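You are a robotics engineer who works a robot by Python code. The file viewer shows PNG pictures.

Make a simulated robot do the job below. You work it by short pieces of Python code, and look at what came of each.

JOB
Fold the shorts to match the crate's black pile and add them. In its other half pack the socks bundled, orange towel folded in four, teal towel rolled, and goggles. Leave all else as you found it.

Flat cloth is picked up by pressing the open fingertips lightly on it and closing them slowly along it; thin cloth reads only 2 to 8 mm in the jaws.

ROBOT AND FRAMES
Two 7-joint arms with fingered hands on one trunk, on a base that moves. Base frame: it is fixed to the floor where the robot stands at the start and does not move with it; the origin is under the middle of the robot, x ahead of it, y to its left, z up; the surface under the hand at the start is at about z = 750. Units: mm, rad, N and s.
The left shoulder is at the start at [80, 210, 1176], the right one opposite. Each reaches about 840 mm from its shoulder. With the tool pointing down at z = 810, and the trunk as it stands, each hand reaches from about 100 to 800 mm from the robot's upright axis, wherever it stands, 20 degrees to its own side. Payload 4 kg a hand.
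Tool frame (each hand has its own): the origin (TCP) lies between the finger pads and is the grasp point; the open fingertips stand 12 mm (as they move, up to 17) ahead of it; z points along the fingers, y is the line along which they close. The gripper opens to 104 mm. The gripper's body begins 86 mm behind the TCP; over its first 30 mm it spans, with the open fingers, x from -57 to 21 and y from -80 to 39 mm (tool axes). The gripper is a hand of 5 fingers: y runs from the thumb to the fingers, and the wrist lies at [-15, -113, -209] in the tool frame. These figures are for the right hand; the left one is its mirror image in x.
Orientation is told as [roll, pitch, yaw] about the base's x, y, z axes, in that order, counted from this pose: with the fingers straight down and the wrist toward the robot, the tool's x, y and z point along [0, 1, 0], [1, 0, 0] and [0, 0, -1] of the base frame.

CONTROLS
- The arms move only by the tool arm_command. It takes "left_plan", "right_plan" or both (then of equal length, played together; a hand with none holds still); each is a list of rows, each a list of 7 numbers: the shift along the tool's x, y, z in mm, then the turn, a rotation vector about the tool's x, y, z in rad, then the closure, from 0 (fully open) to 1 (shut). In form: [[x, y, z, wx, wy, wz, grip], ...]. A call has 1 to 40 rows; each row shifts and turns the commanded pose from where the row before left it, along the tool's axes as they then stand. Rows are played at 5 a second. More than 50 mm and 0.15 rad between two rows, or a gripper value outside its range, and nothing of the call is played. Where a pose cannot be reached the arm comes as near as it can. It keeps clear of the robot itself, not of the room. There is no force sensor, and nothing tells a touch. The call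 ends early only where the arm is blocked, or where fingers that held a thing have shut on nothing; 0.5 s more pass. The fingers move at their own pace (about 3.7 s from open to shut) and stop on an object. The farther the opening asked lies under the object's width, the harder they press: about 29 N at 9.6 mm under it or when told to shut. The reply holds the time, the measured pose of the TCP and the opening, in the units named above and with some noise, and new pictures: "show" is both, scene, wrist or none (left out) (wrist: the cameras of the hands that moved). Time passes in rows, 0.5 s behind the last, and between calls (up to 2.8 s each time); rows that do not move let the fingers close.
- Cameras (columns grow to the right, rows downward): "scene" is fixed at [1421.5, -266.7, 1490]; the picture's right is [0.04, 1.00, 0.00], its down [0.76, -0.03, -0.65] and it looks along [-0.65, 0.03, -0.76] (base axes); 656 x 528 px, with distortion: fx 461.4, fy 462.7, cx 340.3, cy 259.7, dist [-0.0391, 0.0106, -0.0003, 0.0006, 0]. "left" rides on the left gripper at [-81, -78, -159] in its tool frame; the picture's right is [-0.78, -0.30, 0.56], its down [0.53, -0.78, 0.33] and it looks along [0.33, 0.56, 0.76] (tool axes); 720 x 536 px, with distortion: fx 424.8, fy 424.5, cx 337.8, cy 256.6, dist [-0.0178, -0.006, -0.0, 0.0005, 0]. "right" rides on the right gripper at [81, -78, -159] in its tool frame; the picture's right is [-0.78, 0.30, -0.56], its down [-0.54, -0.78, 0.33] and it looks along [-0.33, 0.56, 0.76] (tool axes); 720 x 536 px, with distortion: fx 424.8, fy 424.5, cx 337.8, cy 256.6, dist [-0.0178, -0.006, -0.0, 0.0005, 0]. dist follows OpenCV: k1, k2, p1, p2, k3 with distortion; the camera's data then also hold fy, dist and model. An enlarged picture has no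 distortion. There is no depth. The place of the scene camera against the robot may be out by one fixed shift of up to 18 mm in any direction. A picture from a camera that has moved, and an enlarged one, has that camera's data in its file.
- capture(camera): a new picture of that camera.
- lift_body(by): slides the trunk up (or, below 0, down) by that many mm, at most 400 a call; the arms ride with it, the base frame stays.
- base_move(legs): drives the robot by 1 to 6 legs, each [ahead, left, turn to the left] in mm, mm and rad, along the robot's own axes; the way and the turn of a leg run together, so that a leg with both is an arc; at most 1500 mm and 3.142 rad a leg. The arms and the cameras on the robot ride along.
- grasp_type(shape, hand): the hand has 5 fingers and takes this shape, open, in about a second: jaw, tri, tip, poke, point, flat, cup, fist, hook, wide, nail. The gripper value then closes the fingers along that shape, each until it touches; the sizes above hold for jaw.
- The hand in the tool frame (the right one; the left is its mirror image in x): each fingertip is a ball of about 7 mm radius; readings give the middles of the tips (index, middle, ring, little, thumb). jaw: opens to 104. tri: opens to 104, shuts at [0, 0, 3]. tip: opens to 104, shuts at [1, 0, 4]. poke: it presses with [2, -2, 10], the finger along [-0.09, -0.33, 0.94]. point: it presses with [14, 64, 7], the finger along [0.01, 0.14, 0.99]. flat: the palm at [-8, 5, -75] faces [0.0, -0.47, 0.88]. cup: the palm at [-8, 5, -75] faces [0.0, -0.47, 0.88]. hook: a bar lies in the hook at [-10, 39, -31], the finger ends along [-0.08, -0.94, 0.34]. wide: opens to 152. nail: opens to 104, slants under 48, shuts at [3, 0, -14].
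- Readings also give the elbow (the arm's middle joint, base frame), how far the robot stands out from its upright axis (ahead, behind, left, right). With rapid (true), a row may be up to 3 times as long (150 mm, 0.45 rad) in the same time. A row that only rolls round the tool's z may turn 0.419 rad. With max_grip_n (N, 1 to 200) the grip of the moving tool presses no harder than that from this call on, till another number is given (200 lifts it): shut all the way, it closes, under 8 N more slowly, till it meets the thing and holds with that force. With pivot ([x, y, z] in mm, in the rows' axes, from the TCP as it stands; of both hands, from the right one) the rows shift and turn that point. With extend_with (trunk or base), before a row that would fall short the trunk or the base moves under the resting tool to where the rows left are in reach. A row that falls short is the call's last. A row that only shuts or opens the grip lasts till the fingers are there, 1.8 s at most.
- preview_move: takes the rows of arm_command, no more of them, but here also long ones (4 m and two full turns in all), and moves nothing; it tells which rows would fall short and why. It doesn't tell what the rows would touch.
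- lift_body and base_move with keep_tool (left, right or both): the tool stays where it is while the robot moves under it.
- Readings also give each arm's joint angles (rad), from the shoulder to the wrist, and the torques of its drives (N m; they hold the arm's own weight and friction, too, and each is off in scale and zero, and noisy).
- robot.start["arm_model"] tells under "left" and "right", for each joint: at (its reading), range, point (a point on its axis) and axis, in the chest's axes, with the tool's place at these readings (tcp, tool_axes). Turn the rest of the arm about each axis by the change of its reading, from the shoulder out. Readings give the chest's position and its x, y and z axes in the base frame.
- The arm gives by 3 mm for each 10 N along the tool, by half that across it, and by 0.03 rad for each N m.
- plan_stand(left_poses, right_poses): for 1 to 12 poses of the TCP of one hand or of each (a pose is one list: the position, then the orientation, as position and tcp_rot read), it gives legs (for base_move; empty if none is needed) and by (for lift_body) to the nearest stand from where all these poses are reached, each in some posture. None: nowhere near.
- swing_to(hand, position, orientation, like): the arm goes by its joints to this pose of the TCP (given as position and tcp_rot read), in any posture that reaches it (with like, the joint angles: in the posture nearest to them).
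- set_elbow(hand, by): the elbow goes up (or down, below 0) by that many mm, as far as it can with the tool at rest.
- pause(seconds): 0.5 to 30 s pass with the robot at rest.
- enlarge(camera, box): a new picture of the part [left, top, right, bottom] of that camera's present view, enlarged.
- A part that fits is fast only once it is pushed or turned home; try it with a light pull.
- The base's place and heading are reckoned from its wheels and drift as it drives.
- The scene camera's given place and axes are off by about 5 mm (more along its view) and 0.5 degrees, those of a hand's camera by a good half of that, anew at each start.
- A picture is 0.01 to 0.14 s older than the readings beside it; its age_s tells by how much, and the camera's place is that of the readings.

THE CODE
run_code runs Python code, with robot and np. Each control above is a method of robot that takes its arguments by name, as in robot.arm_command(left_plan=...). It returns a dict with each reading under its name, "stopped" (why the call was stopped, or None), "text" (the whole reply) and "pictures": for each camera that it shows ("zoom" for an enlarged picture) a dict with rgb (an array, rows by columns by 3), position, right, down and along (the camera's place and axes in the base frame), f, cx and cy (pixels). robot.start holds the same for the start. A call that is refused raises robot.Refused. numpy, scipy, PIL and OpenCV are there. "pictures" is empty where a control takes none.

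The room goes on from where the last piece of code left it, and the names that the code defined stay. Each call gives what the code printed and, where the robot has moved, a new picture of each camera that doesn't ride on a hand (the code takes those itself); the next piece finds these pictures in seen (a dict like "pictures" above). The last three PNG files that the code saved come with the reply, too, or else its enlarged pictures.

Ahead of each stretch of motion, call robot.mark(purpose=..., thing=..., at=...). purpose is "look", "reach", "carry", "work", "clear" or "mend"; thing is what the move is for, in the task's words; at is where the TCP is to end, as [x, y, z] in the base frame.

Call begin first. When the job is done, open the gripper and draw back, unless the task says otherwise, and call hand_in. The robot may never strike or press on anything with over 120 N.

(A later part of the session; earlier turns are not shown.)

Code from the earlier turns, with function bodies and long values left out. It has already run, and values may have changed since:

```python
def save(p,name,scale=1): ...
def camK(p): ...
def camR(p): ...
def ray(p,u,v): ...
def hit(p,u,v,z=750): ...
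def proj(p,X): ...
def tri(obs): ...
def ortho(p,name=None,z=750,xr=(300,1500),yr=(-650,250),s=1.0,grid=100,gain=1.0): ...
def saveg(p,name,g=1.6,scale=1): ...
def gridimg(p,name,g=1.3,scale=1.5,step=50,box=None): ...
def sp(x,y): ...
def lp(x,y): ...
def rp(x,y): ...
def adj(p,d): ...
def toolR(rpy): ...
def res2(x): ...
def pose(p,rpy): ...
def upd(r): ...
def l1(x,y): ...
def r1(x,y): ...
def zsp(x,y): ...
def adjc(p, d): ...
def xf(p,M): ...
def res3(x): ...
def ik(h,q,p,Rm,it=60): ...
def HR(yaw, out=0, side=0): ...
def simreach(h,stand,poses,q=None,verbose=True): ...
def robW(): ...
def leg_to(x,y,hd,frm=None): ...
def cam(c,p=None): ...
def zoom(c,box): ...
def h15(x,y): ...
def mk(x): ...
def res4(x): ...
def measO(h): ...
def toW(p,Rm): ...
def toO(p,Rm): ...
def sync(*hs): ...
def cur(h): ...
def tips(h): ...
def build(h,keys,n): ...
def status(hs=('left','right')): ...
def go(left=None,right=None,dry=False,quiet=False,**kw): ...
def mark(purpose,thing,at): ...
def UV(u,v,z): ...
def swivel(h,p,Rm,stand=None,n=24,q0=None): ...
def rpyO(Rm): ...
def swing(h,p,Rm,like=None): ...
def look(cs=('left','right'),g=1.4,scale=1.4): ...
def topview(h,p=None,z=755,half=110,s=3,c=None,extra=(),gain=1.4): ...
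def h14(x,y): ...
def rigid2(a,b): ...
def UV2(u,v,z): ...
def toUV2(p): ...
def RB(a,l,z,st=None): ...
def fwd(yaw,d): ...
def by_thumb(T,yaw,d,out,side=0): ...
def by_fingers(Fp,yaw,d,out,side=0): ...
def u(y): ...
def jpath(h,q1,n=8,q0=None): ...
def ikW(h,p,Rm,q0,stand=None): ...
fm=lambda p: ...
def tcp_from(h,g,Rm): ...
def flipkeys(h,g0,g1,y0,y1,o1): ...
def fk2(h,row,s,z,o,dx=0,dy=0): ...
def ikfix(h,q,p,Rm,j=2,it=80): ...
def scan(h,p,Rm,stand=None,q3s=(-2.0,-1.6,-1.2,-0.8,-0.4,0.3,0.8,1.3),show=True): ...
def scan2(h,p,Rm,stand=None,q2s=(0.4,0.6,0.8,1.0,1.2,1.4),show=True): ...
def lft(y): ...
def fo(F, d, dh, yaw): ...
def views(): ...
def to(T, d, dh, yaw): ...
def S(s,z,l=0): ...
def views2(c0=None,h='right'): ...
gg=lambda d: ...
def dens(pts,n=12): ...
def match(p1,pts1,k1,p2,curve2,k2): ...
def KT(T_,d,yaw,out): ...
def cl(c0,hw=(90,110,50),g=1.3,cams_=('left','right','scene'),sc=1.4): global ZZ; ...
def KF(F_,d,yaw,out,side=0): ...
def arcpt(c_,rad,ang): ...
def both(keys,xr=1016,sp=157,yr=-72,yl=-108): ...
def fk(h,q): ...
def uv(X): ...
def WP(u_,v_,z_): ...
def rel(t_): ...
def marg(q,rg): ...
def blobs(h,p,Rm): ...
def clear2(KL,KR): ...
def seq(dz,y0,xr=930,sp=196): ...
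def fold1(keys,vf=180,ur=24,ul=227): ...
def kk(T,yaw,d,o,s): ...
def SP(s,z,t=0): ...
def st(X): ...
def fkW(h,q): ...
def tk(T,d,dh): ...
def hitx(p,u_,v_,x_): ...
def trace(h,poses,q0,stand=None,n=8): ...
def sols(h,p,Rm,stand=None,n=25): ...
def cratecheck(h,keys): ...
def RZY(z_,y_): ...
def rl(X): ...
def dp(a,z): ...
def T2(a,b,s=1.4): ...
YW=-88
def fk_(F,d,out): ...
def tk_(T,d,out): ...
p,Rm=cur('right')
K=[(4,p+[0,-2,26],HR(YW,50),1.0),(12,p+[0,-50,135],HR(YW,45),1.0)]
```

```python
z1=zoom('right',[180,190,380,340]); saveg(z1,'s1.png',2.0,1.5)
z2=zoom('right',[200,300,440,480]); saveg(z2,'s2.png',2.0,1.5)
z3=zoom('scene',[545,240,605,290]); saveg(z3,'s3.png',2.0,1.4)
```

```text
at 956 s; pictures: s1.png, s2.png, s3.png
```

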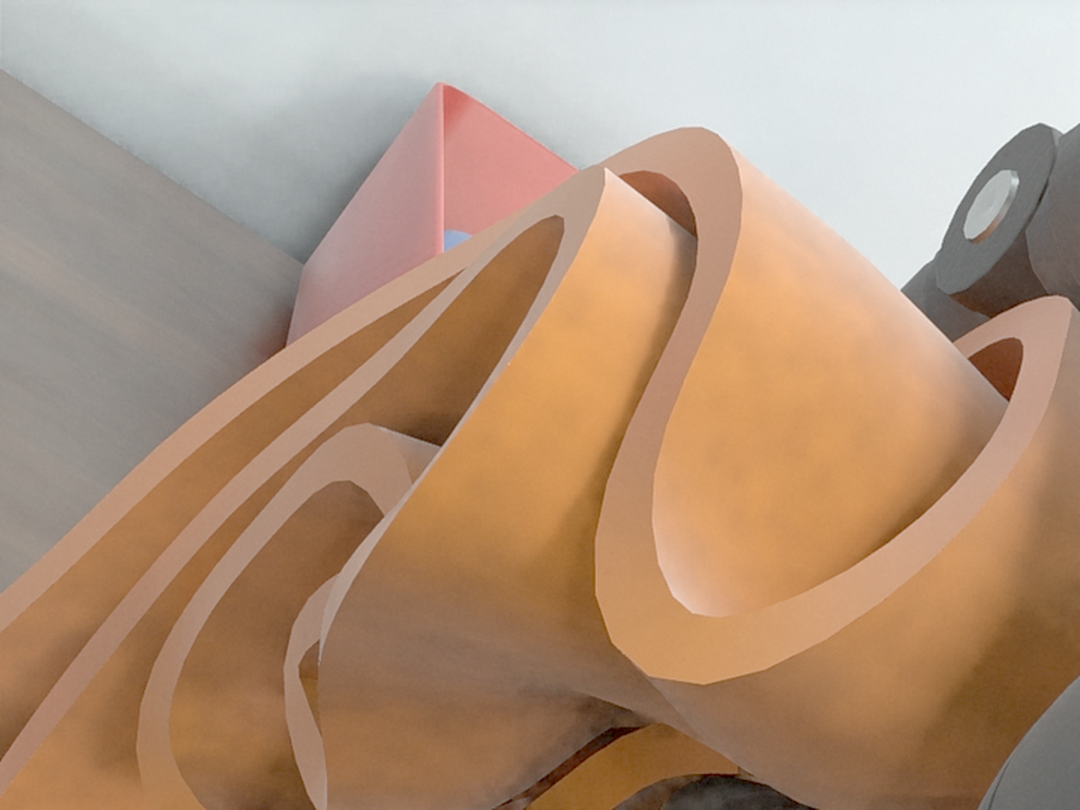

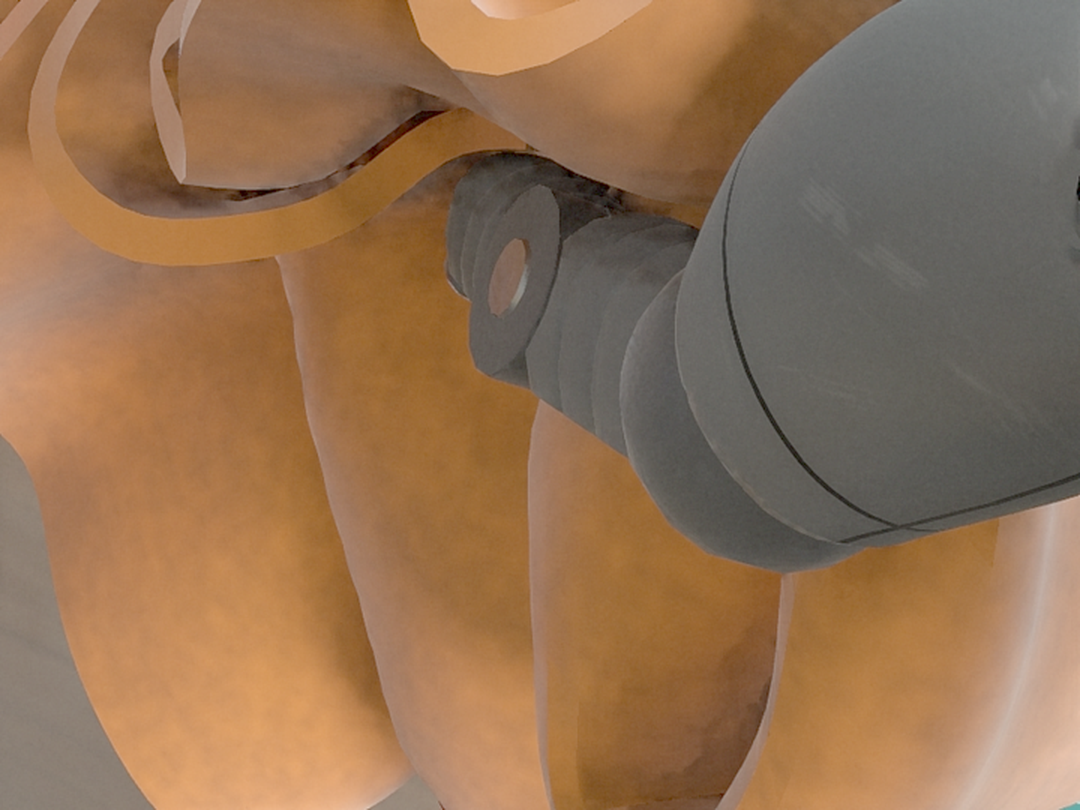

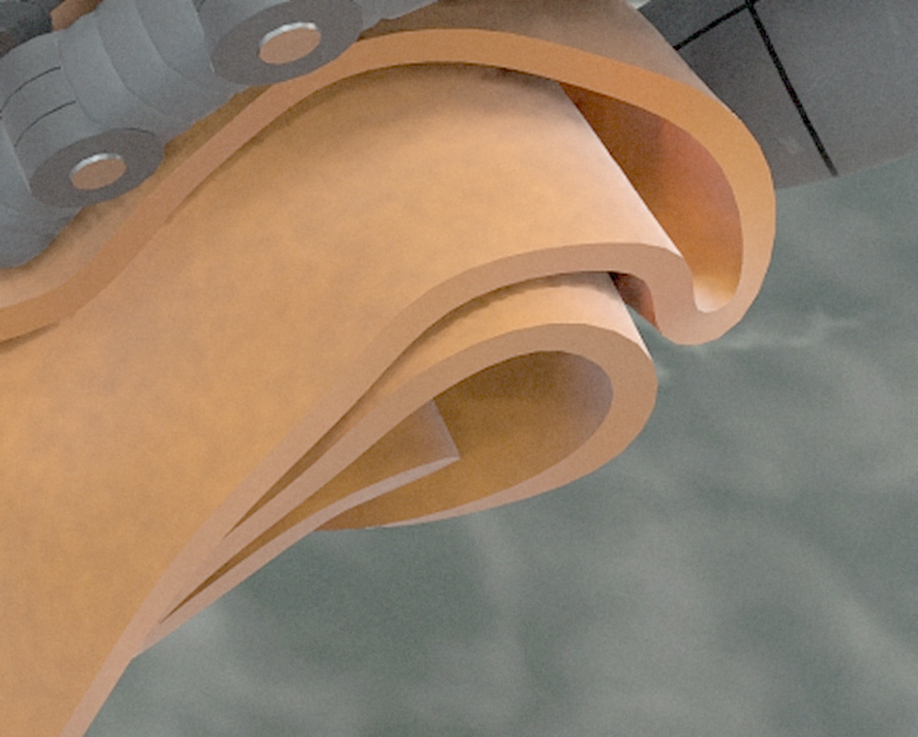

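```python
K=[(4,np.array([931,98,845.]),HR(YW,50),1.0),(9,np.array([931,135,790.]),HR(YW,52),1.0),(12,np.array([931,147,767.]),HR(YW,50),1.0)]
go(right=K,dry=True)
mark('mend','orange towel',[931,147,767])
go(right=K)
cl((935,110,760),hw=(200,300,80),cams_=('right','scene'))
```

```text
right max step 14.8 rot 0.022
every row is in reach
right fingertips at the last pose, as now bent (base frame): [[957.0, 139.0, 777.0], [940.0, 140.0, 777.0], [922.0, 142.0, 776.0], [907.0, 151.0, 785.0], [950.0, 159.0, 758.0]]
right model: max err 0.1 lowest elbow [644. 323. 947.] last elbow [644. 323. 947.] q [ 0.55  0.59 -2.33  1.44 -0.97 -1.67  2.1 ]
right at [930.1 147.3 766.4] off [-0.9  0.3 -0.6] rot off [-0.3  0.1  0.1] open 19.0 elbow [644. 321. 947.] q [ 0.54  0.6  -2.34  1.44 -0.97 -1.68  2.1 ] tq [0.53, 5.18, 2.65, 5.63, -0.51, -0.67, -0.02]
   tips [[6.4, 18.0, 3.9], [-11.2, 17.2, 3.0], [-27.3, 14.2, 0.5], [-43.2, 14.0, -12.5], [1.6, -9.5, 1.4]] low z [770.8 770.7 770.  778.2 751.2]
t 958.8 chest z 1187.2
at 959 s; pictures: scene, s2.png, s3.png
```

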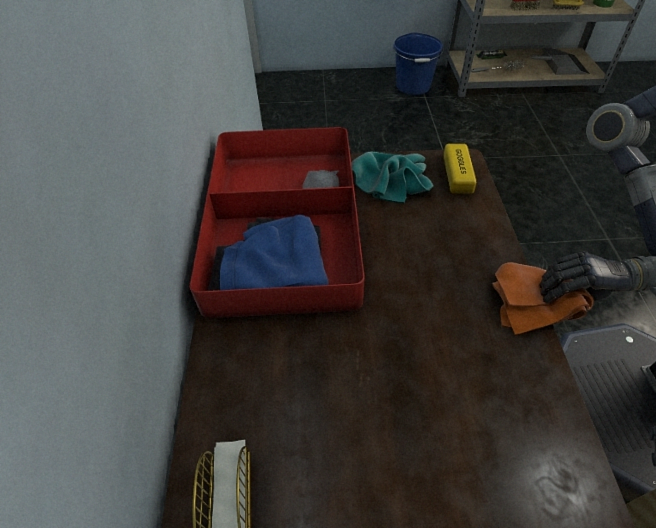

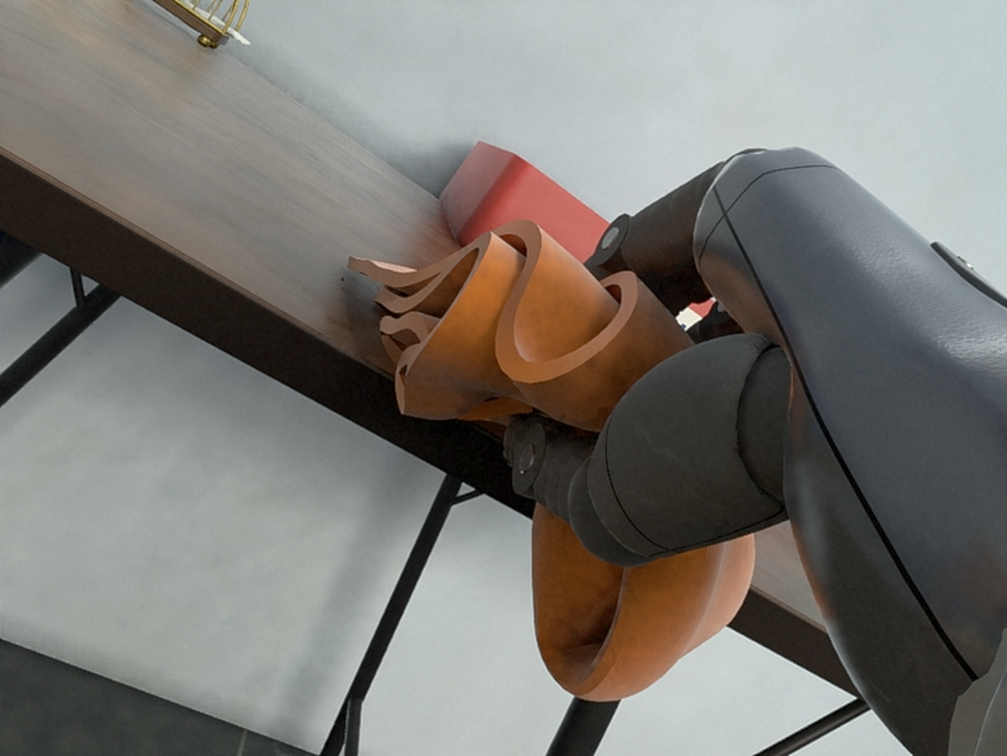

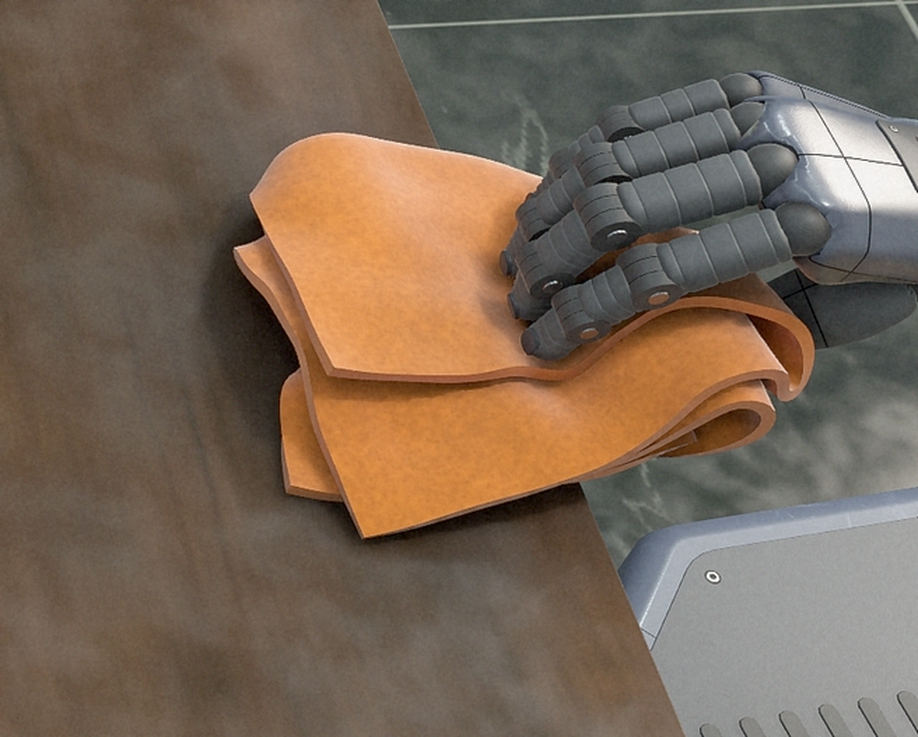

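```python
t=tips('right'); print(t.round())
F=np.array([931,132,774.])
K=[(3,*fk_(F,36,50)),(7,*fk_(F+[0,-2,0],56,50)),(11,*fk_(F+[0,-16,0],76,47)),(15,*fk_(F+[0,-36,0],88,42))]
for k in K: print(k[0],k[1].round(),round(k[3],2),(k[1]+k[2]@np.array([0,-(14+104*(1-k[3]))/2,3])).round(1))
go(right=K,dry=True)
go(right=K,max_grip_n=200)
cl((935,130,760),hw=(200,300,80),cams_=('right','scene'))
```

```text
[[937. 133. 778.]
 [919. 134. 778.]
 [903. 137. 777.]
 [887. 146. 785.]
 [931. 152. 758.]]
3 [930. 147. 763.] 0.79 [930.2 155.9 747.1]
7 [930. 151. 755.] 0.6 [929.7 166.7 731.7]
11 [930. 145. 749.] 0.4 [929.2 168.5 719.1]
15 [930. 131. 748.] 0.29 [928.7 162.  715.9]
right max step 4.1 rot 0.022
every row is in reach
right fingertips at the last pose, as now bent (base frame): [[956.0, 122.0, 756.0], [939.0, 122.0, 756.0], [922.0, 125.0, 755.0], [906.0, 133.0, 765.0], [950.0, 145.0, 739.0]]
right model: max err 0.2 lowest elbow [649. 325. 944.] last elbow [637. 317. 954.] q [ 0.57  0.63 -2.28  1.46 -0.83 -1.54  2.07]
right at [928.8 131.5 747.3] off [-1.   0.2 -0.2] rot off [-0.2 -0.  -0.1] open 77.0 elbow [634. 318. 952.] q [ 0.57  0.63 -2.28  1.46 -0.84 -1.55  2.07] tq [0.68, 5.8, 2.68, 5.38, -0.48, -0.52, 0.03]
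   tips [[6.1, 47.3, 4.0], [-10.9, 46.5, 4.3], [-27.6, 45.0, 0.1], [-42.4, 45.6, -14.7], [-0.1, -44.8, 2.8]] low z [769.1 768.4 770.5 781.8 708.1]
t 962.3 chest z 1187.2
at 962 s; pictures: scene, s2.png, s3.png
```

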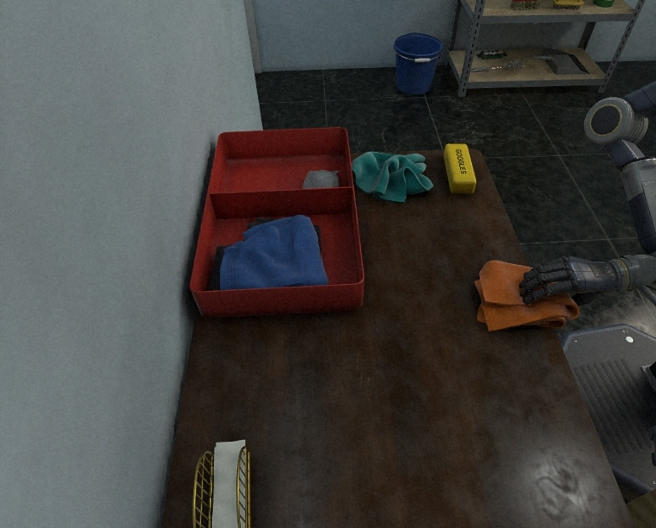

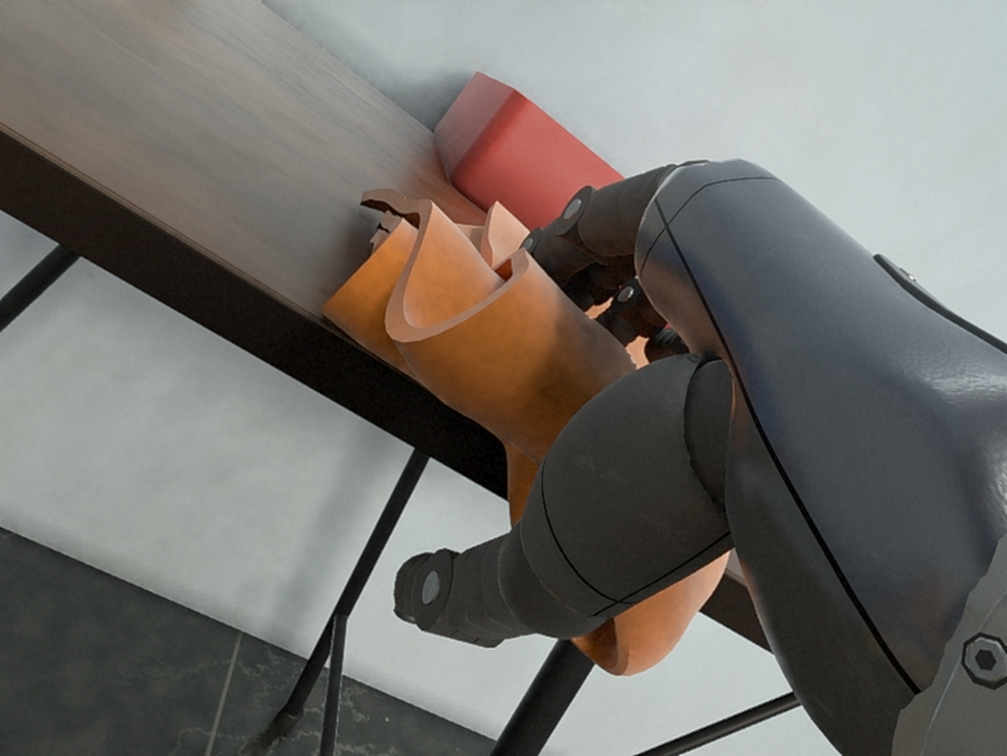

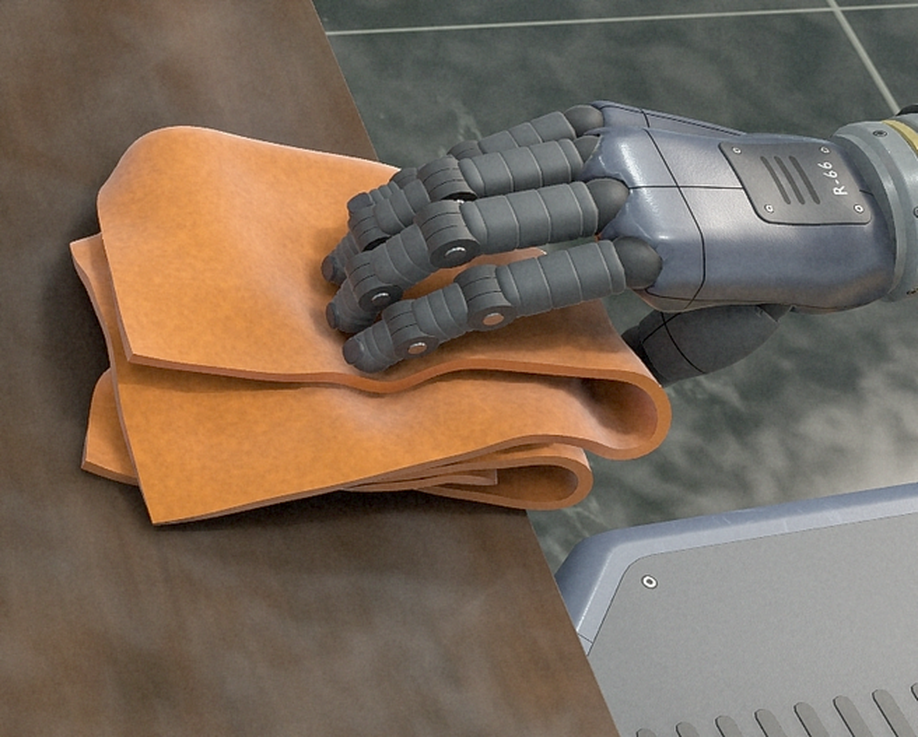

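```python
Zs,Zr=ZZ['scene'],ZZ['right']
print('botTube',T2((592,478),(328,308)),'topTube',T2((668,420),(402,340)),'c1',T2((128,358),(497,203)))
z1=zoom('right',[230,180,430,400]); saveg(z1,'s1.png',2.4,1.5)
for a,b in [(325,312),(400,365),(450,405),(505,445),(512,520),(620,672)]:
    print([hitx(Zr,a/1.4,b/1.4,xx).round().tolist() for xx in (975,950,930,910,890)])
```

```text
botTube (array([984., 158., 762.]), array([3.8, 3.8])) topTube (array([972., 183., 774.]), array([4.8, 4.8])) c1 (array([940.,  12., 784.]), array([0.4, 0.4]))
[[975.0, 54.0, 719.0], [950.0, -158.0, 636.0], [930.0, -328.0, 570.0], [910.0, -498.0, 504.0], [890.0, -668.0, 438.0]]
[[975.0, 188.0, 769.0], [950.0, 91.0, 731.0], [930.0, 14.0, 701.0], [910.0, -63.0, 670.0], [890.0, -141.0, 640.0]]
[[975.0, 220.0, 781.0], [950.0, 151.0, 753.0], [930.0, 97.0, 731.0], [910.0, 42.0, 709.0], [890.0, -13.0, 686.0]]
[[975.0, 239.0, 789.0], [950.0, 188.0, 767.0], [930.0, 147.0, 750.0], [910.0, 105.0, 733.0], [890.0, 64.0, 716.0]]
[[975.0, 250.0, 788.0], [950.0, 207.0, 765.0], [930.0, 173.0, 747.0], [910.0, 139.0, 729.0], [890.0, 105.0, 711.0]]
[[975.0, 269.0, 793.0], [950.0, 244.0, 776.0], [930.0, 224.0, 762.0], [910.0, 204.0, 748.0], [890.0, 184.0, 734.0]]
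at 962 s; pictures: s1.png
```

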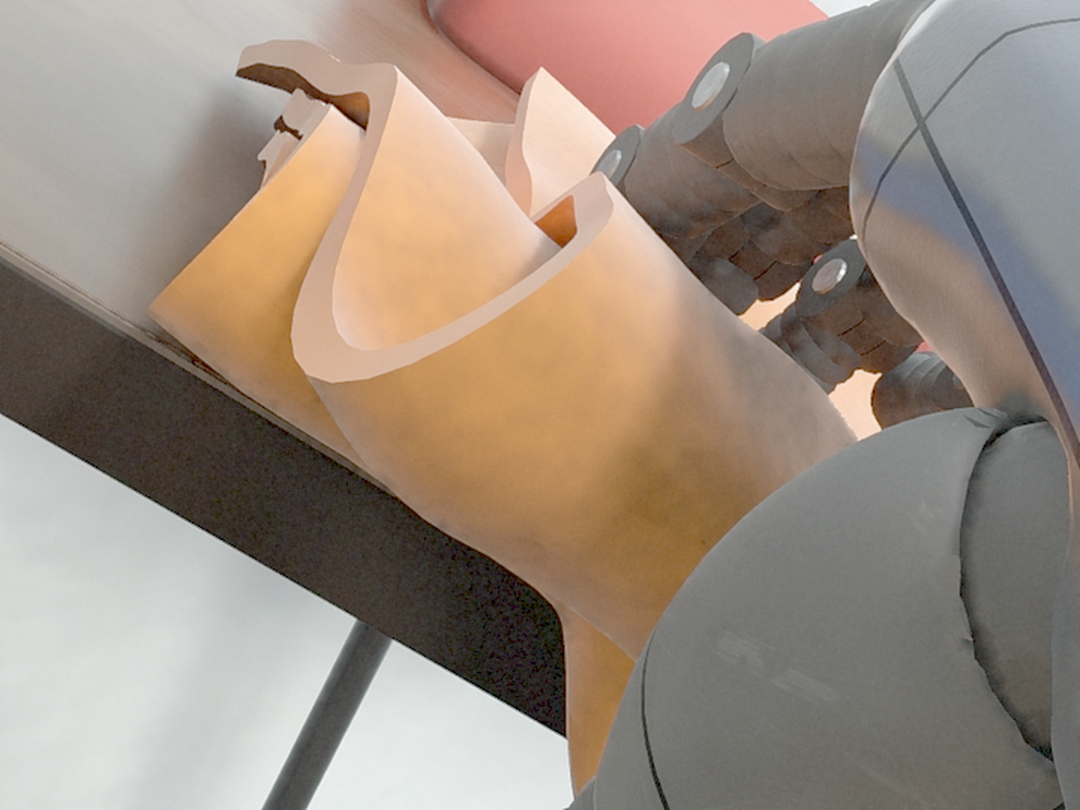

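```python
K=[(3,*fk_((931,96,773),88,24)),(6,*fk_((931,96,773),88,8)),(9,*fk_((931,84,772),88,-6)),(15,*fk_((931,30,772),88,-10)),(18,*fk_((925,30,815),88,-8)),(26,np.array([820,90,930.]),HR(-75,10),gg(84))]
for k in K: print(k[0],k[1].round(),round(k[3],2),(k[1]+k[2]@np.array([0,-(14+104*(1-k[3]))/2,3])).round(1))
go(right=K,dry=True)
```

```text
3 [930. 138. 759.] 0.29 [928.2 176.7 738.1]
6 [929. 140. 771.] 0.29 [928.  183.2 761.7]
9 [929. 127. 781.] 0.29 [927.9 171.4 782.2]
15 [930.  73. 784.] 0.29 [928.  116.4 788.3]
18 [923.  73. 825.] 0.29 [922.  117.  828.2]
26 [820.  90. 930.] 0.33 [809.4 129.4 919.8]
right max step 24.0 rot 0.105
every row is in reach
right fingertips at the last pose, as now bent (base frame): [[859.0, 52.0, 933.0], [843.0, 46.0, 933.0], [827.0, 42.0, 937.0], [813.0, 40.0, 951.0], [828.0, 135.0, 918.0]]
right model: max err 0.1 lowest elbow [627. 316. 959.] last elbow [ 500.  349. 1049.] q [ 1.1   1.09 -1.62  2.1   0.51 -1.21  0.88]
at 962 s; pictures: scene
```

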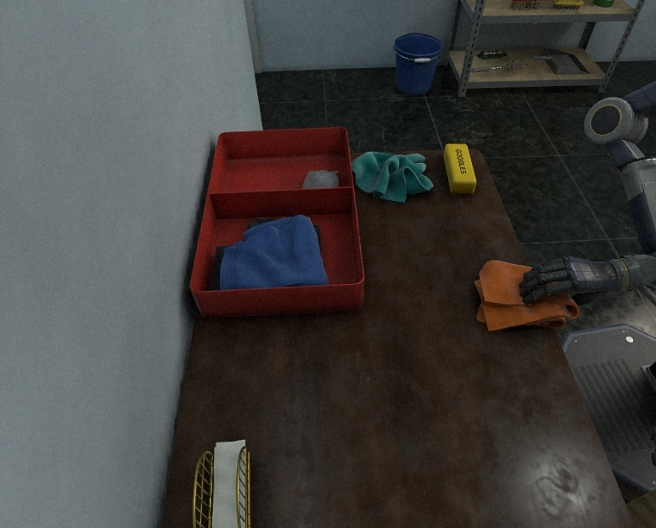

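```python
K=[(5,*fk_((931,96,773),116,30)),(9,*fk_((931,96,773),118,6)),(11,*fk_((931,88,772),118,-6)),(17,*fk_((931,30,772),110,-9)),(20,*fk_((925,30,815),96,-8)),(28,np.array([820,130,950.]),HR(-65,10),gg(70))]
for k in K: print(k[0],k[1].round(),round(k[3],2),(k[1]+k[2]@np.array([0,-(14+104*(1-k[3]))/2,3])).round(1))
go(right=K,dry=True)
mark('mend','orange towel',[820,-44,950])
go(right=K)
x,y,hd,zc=robW()
r=upd(robot.base_move(legs=[leg_to(929,412,hd)])); print(r['stopped']); sync(); status(); print(robW())
cl((930,30,760),hw=(200,300,75),cams_=('right','scene'))
```

```text
5 [929. 148. 747.] 0.02 [927.5 196.9 715.9]
9 [929. 155. 771.] 0.0 [926.9 213.4 761.7]
11 [929. 146. 782.] 0.0 [926.9 205.2 785.3]
17 [929.  84. 785.] 0.08 [927.2 138.4 790.2]
20 [923.  77. 826.] 0.21 [921.7 124.9 829.4]
28 [820. 130. 950.] 0.46 [805.7 160.8 941. ]
right max step 28.9 rot 0.105
every row is in reach
right fingertips at the last pose, as now bent (base frame): [[865.0, 96.0, 953.0], [850.0, 87.0, 953.0], [835.0, 80.0, 957.0], [821.0, 76.0, 971.0], [820.0, 172.0, 939.0]]
right model: max err 0.3 lowest elbow [633. 318. 955.] last elbow [ 481.  380. 1055.] q [ 1.24  1.11 -1.61  2.23  0.68 -1.16  0.68]
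right at [818.  130.5 949.6] off [-2.   0.5 -0.4] rot off [-0.   0.1  0.2] open 54.1 elbow [ 476.  379. 1060.] q [ 1.24  1.13 -1.62  2.24  0.68 -1.15  0.7 ] tq [0.03, 6.77, 5.32, 3.04, -0.45, 1.27, 0.05]
   tips [[6.2, 33.5, 4.6], [-11.7, 35.7, 3.6], [-27.1, 36.3, 0.3], [-42.5, 37.9, -12.0], [0.1, -34.2, 3.2]] low z [943.9 945.3 948.6 961.1 933.5]
t 968.5 chest z 1188.0
None
left at [1331.7 -187.7 1150.2] off [0. 0. 0.] rot off [0. 0. 0.] open 47.5 elbow [1435.  284. 1210.] q [ 1.11  1.66 -1.34  1.21  2.11 -0.79 -0.58] tq [0.64, 12.91, 5.93, 0.45, 0.42, 1.16, 0.01]
   tips [[-5.6, 31.1, 4.4], [11.0, 29.5, 3.6], [27.0, 30.8, 1.2], [42.8, 33.4, -11.6], [0.7, -31.8, 3.4]] low z [1154.  1154.  1156.7 1169.3 1125.2]
right at [818.  -39.5 949.3] off [0. 0. 0.] rot off [0. 0. 0.] open 55.2 elbow [ 477.  211. 1059.] q [ 1.24  1.12 -1.62  2.24  0.68 -1.15  0.7 ] tq [0.71, 7.09, 5.22, 3.71, -0.48, 1.08, 0.05]
   tips [[6.0, 35.9, 3.8], [-11.7, 35.7, 3.6], [-27.1, 36.3, 0.3], [-42.5, 37.9, -12.0], [0.4, -35.5, 3.9]] low z [944.8 945.  948.3 960.7 932.3]
t 970.6 chest z 1187.9
(np.float64(928.0164406676791), np.float64(413.99226434191604), np.float64(-82.83009326698101), np.float64(1187.9))
at 971 s; pictures: scene, s2.png, s3.png
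```

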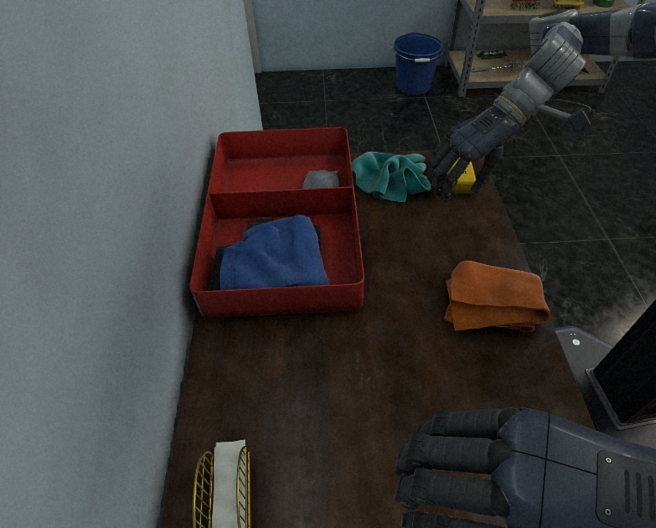

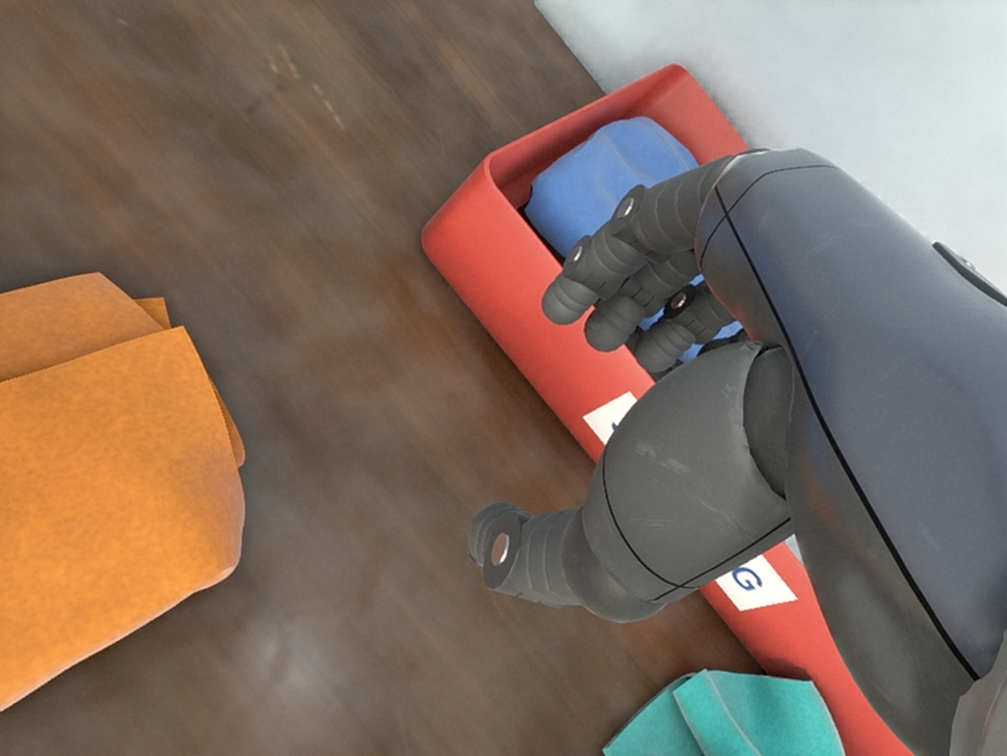

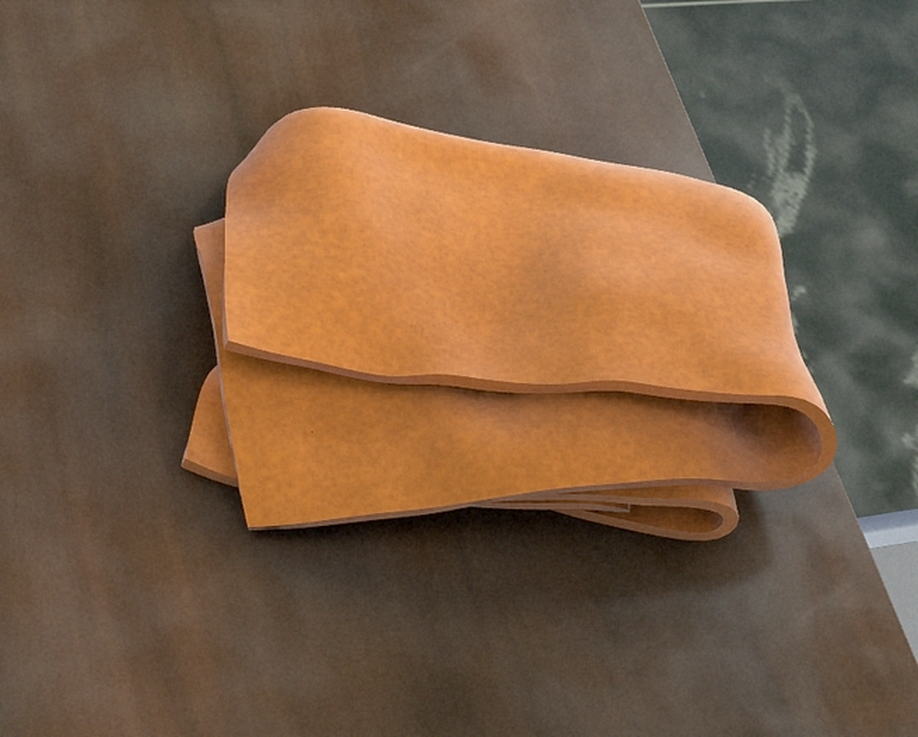

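```python
Zs,Zr=ZZ['scene'],ZZ['right']
print('c1',T2((227,343),(184,326)),'c2',T2((248,526),(100,272)),'c3',T2((183,462),(163,298)),'spine in',T2((195,230),(243,462)))
z1=zoom('right',[40,170,200,290]); saveg(z1,'s1.png',1.8,1.4)
z2=zoom('scene',[438,280,498,335]); saveg(z2,'s2.png',1.8,1.4)
print([hit(Zs,a/1.4,b/1.4,zz).round() for a,b,zz in [(370,378,778),(520,388,776),(700,395,782),(790,400,786),(830,440,775)]])
```

```text
c1 (array([932., -49., 782.]), array([0.5, 0.5])) c2 (array([980., -47., 754.]), array([0.4, 0.4])) c3 (array([956., -62., 754.]), array([0.3, 0.3])) spine in (array([870., -42., 758.]), array([0.3, 0.3]))
[array([944.,  -6., 778.]), array([949.,  39., 776.]), array([958.,  90., 782.]), array([963., 114., 786.]), array([971., 127., 775.])]
at 971 s; pictures: s1.png, s2.png
```

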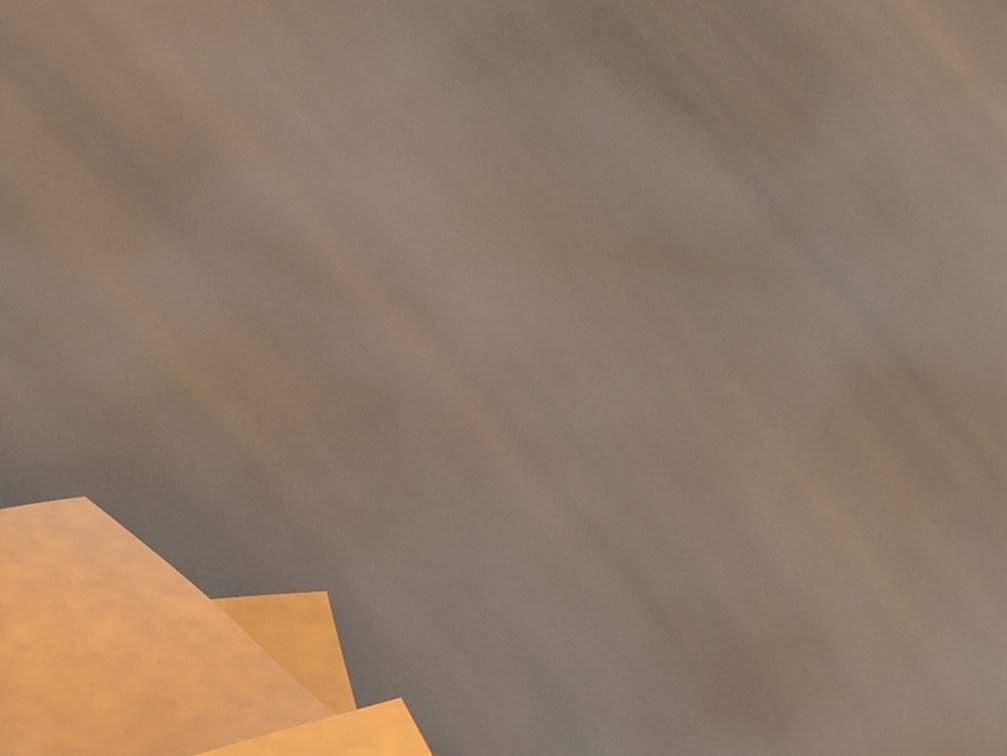

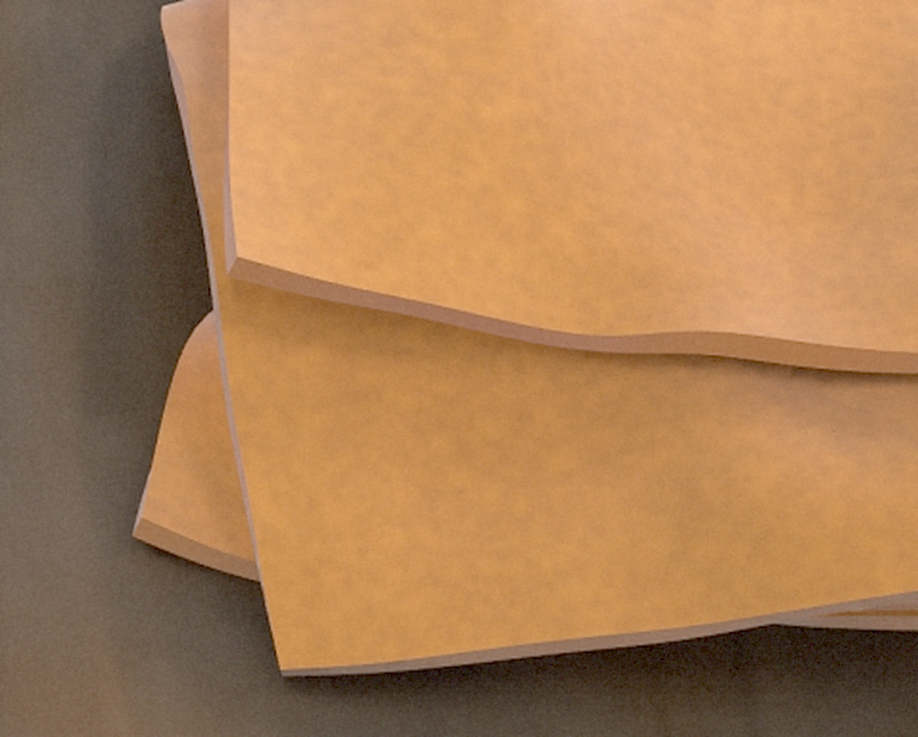

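```python
def curve3(pA,ptsA,pB,ptsB,s=1.4):
    ptsB=np.array(ptsB,float); tt=np.linspace(0,len(ptsB)-1,200); B=np.c_[np.interp(tt,range(len(ptsB)),ptsB[:,0]),np.interp(tt,range(len(ptsB)),ptsB[:,1])]
    for a in ptsA:
        best=min((tri([(pA,a[0]/s,a[1]/s),(pB,b[0]/s,b[1]/s)]) for b in B),key=lambda r:r[1][0]); print(a,best[0].round(1),round(best[1][0],2))
curve3(z1,[(85,497),(150,548),(210,598),(275,657),(335,712)],z2,[(284,672),(258,560),(235,420),(218,310),(205,210),(185,110),(165,10)])
print('ply1 free edge'); curve3(z1,[(401,698),(335,714),(270,733),(200,754)],z2,[(237,258),(400,292),(560,332),(620,336),(720,332),(918,352)])
```

```text
(85, 497) [979.2 -46.3 755.1] 0.01
(150, 548) [969.1 -47.2 758.1] 0.07
(210, 598) [959.2 -47.7 761.4] 0.04
(275, 657) [948.2 -47.9 764.7] 0.05
(335, 712) [937.9 -48.  768. ] 0.02
ply1 free edge
(401, 698) [931.9 -48.2 783.1] 0.34
(335, 714) [933.7 -41.8 782.4] 0.05
(270, 733) [935.2 -35.2 781.8] 0.03
(200, 754) [936.8 -28.2 781.1] 0.12
at 971 s; pictures: none, as the robot has not moved
```

```python
YL=-172
def tl_(T,d,out): return by_thumb(np.array(T,float),YL,d,out)
KL=[(14,np.array([1080,-60,930.]),HR(-150,30),gg(56)),(22,*tl_((975,-24,790),52,34)),(25,*tl_((958,-26,771),52,34))]
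go(left=KL,dry=True)
print(min(clear2(KL,[(25,None,None,None)])))
```

```text
left max step 27.9 rot 0.049
every row is in reach
left fingertips at the last pose, as now bent (base frame): [[936.0, -21.0, 801.0], [939.0, -37.0, 801.0], [943.0, -53.0, 804.0], [951.0, -68.0, 815.0], [989.0, -18.0, 767.0]]
left model: max err 0.2 lowest elbow [1303.  236.  965.] last elbow [1303.  236.  965.] q [ 0.66  0.73 -1.55  1.18  2.13 -0.89 -1.66]
(115, 200)
at 971 s; pictures: scene
```

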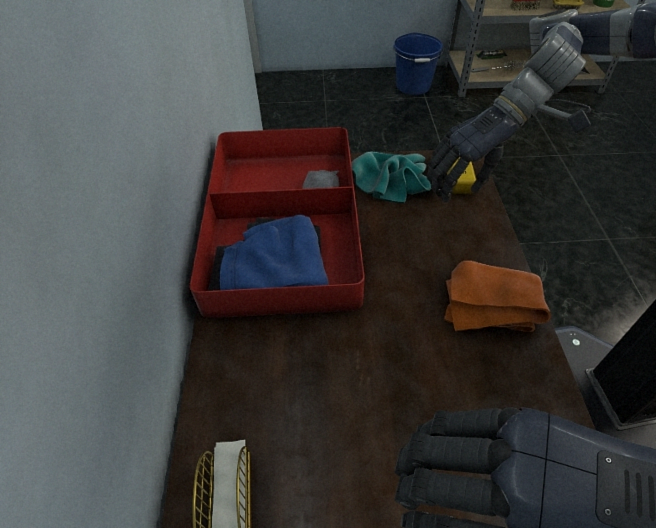

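```python
mark('reach','orange towel',[915,-29,790])
go(left=KL)
cl((935,-30,778),hw=(170,200,50),cams_=('left','right','scene'))
```

```text
left at [938.7 -28.8 787.8] off [ 0.4 -0.  -0.2] rot off [ 0.1 -0.3  0.1] open 37.6 elbow [1302.  238.  964.] q [ 0.67  0.73 -1.55  1.2   2.11 -0.89 -1.64] tq [-0.22, 7.02, 4.28, 4.69, 0.9, -0.1, -0.12]
   tips [[-6.0, 26.6, 3.5], [11.4, 25.6, 4.1], [27.7, 27.3, 1.0], [42.7, 28.4, -11.9], [0.7, -26.2, 3.2]] low z [792.7 791.6 795.1 806.4 763.6]
t 976.8 chest z 1187.9
at 977 s; pictures: scene, s1.png, s2.png, s3.png
```

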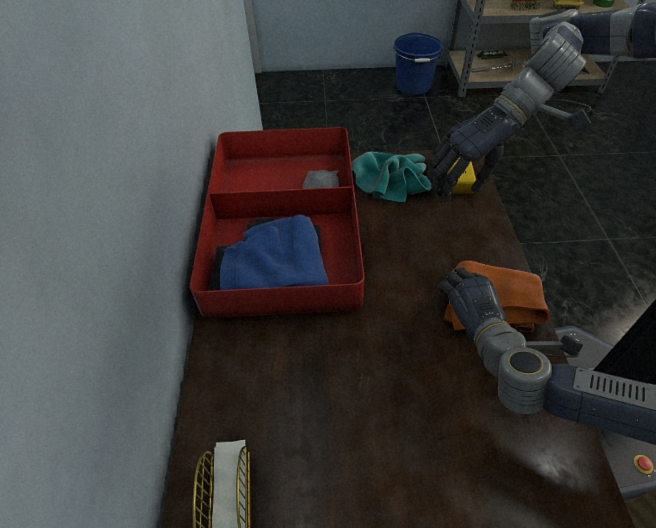

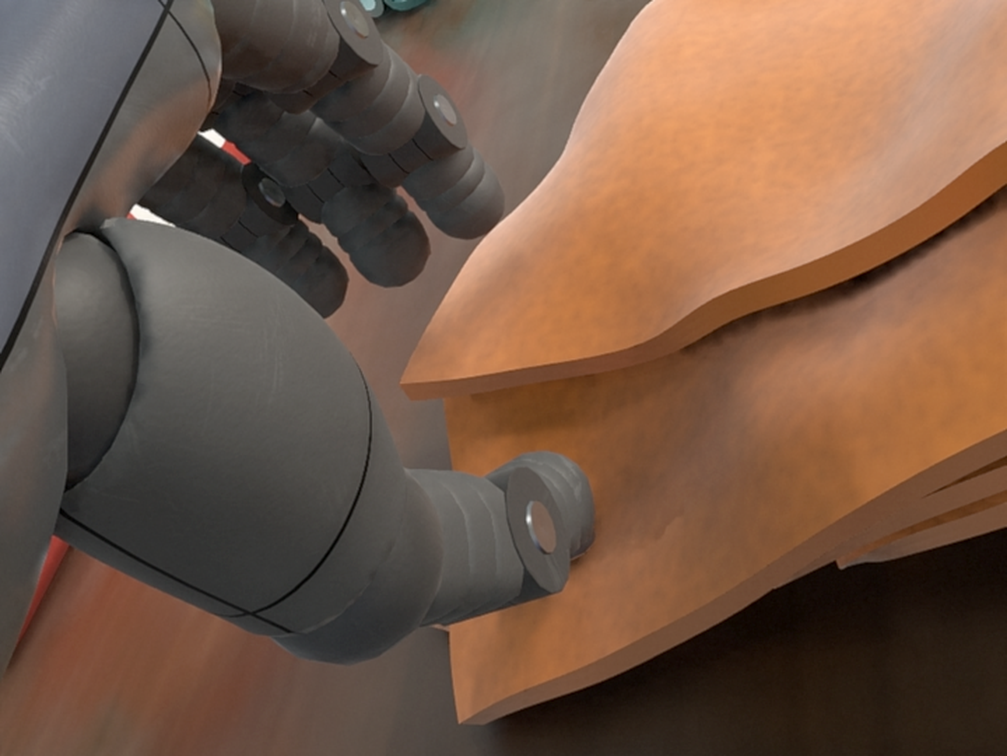

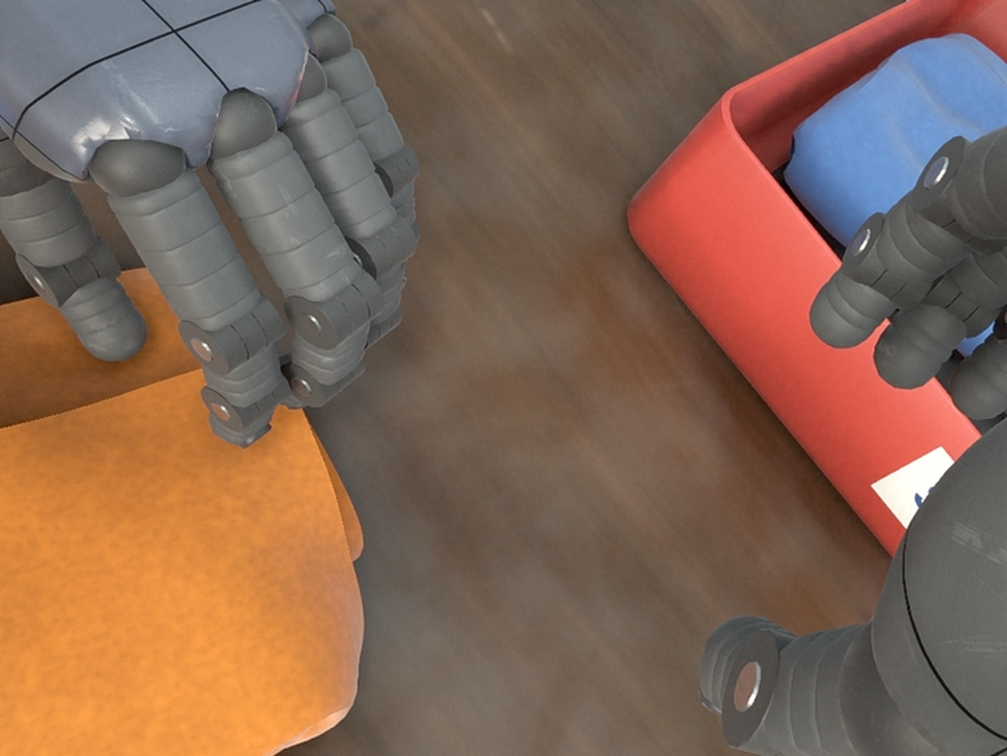

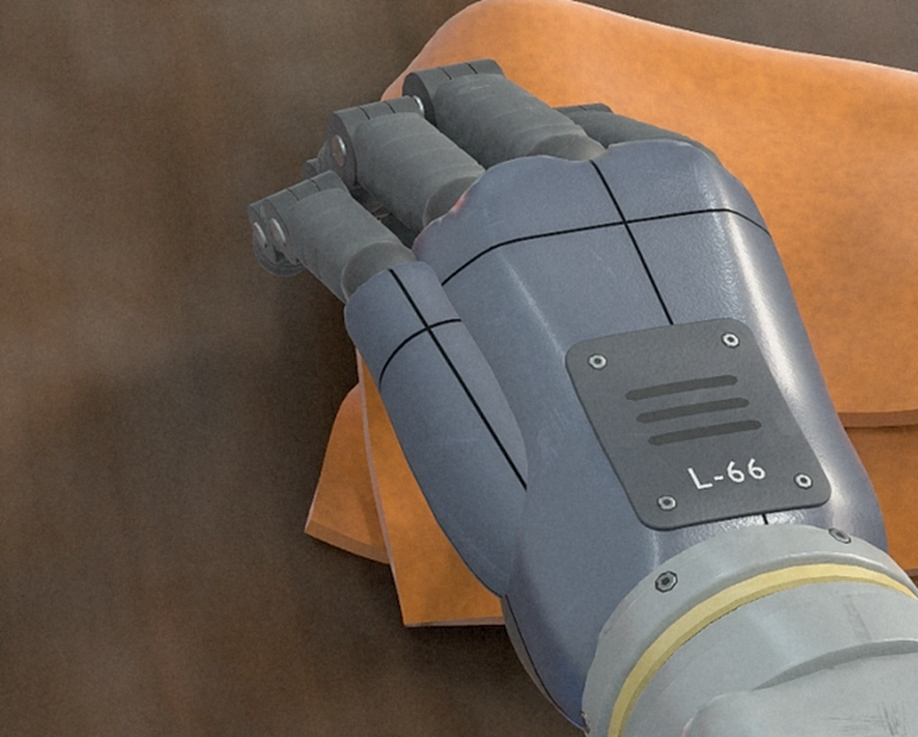

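```python
KL=[(3,*tl_((942,-30,774),50,34)),(5,*tl_((932,-31,777.5),46,34)),(7,*tl_((922,-30,784),40,34)),(9,*tl_((913,-28,791),32,34))]
go(left=KL)
cl((920,-30,785),hw=(170,200,50),cams_=('left','right'))
```

```text
left at [901.8 -29.6 801.9] off [ 0.2  0.  -0.5] rot off [ 0.2 -0.4  0.1] open 19.9 elbow [1294.  221.  969.] q [ 0.58  0.75 -1.55  1.23  2.1  -0.79 -1.57] tq [0.81, 7.15, 3.82, 5.57, 0.75, 0.1, 0.01]
   tips [[-6.0, 11.8, 1.3], [10.4, 14.3, 1.9], [27.2, 14.8, -0.7], [43.5, 16.0, -11.5], [-0.9, -3.9, -0.2]] low z [800.4 801.2 803.6 813.3 792.9]
t 979.1 chest z 1188.0
at 979 s; pictures: scene, s1.png, s2.png
```

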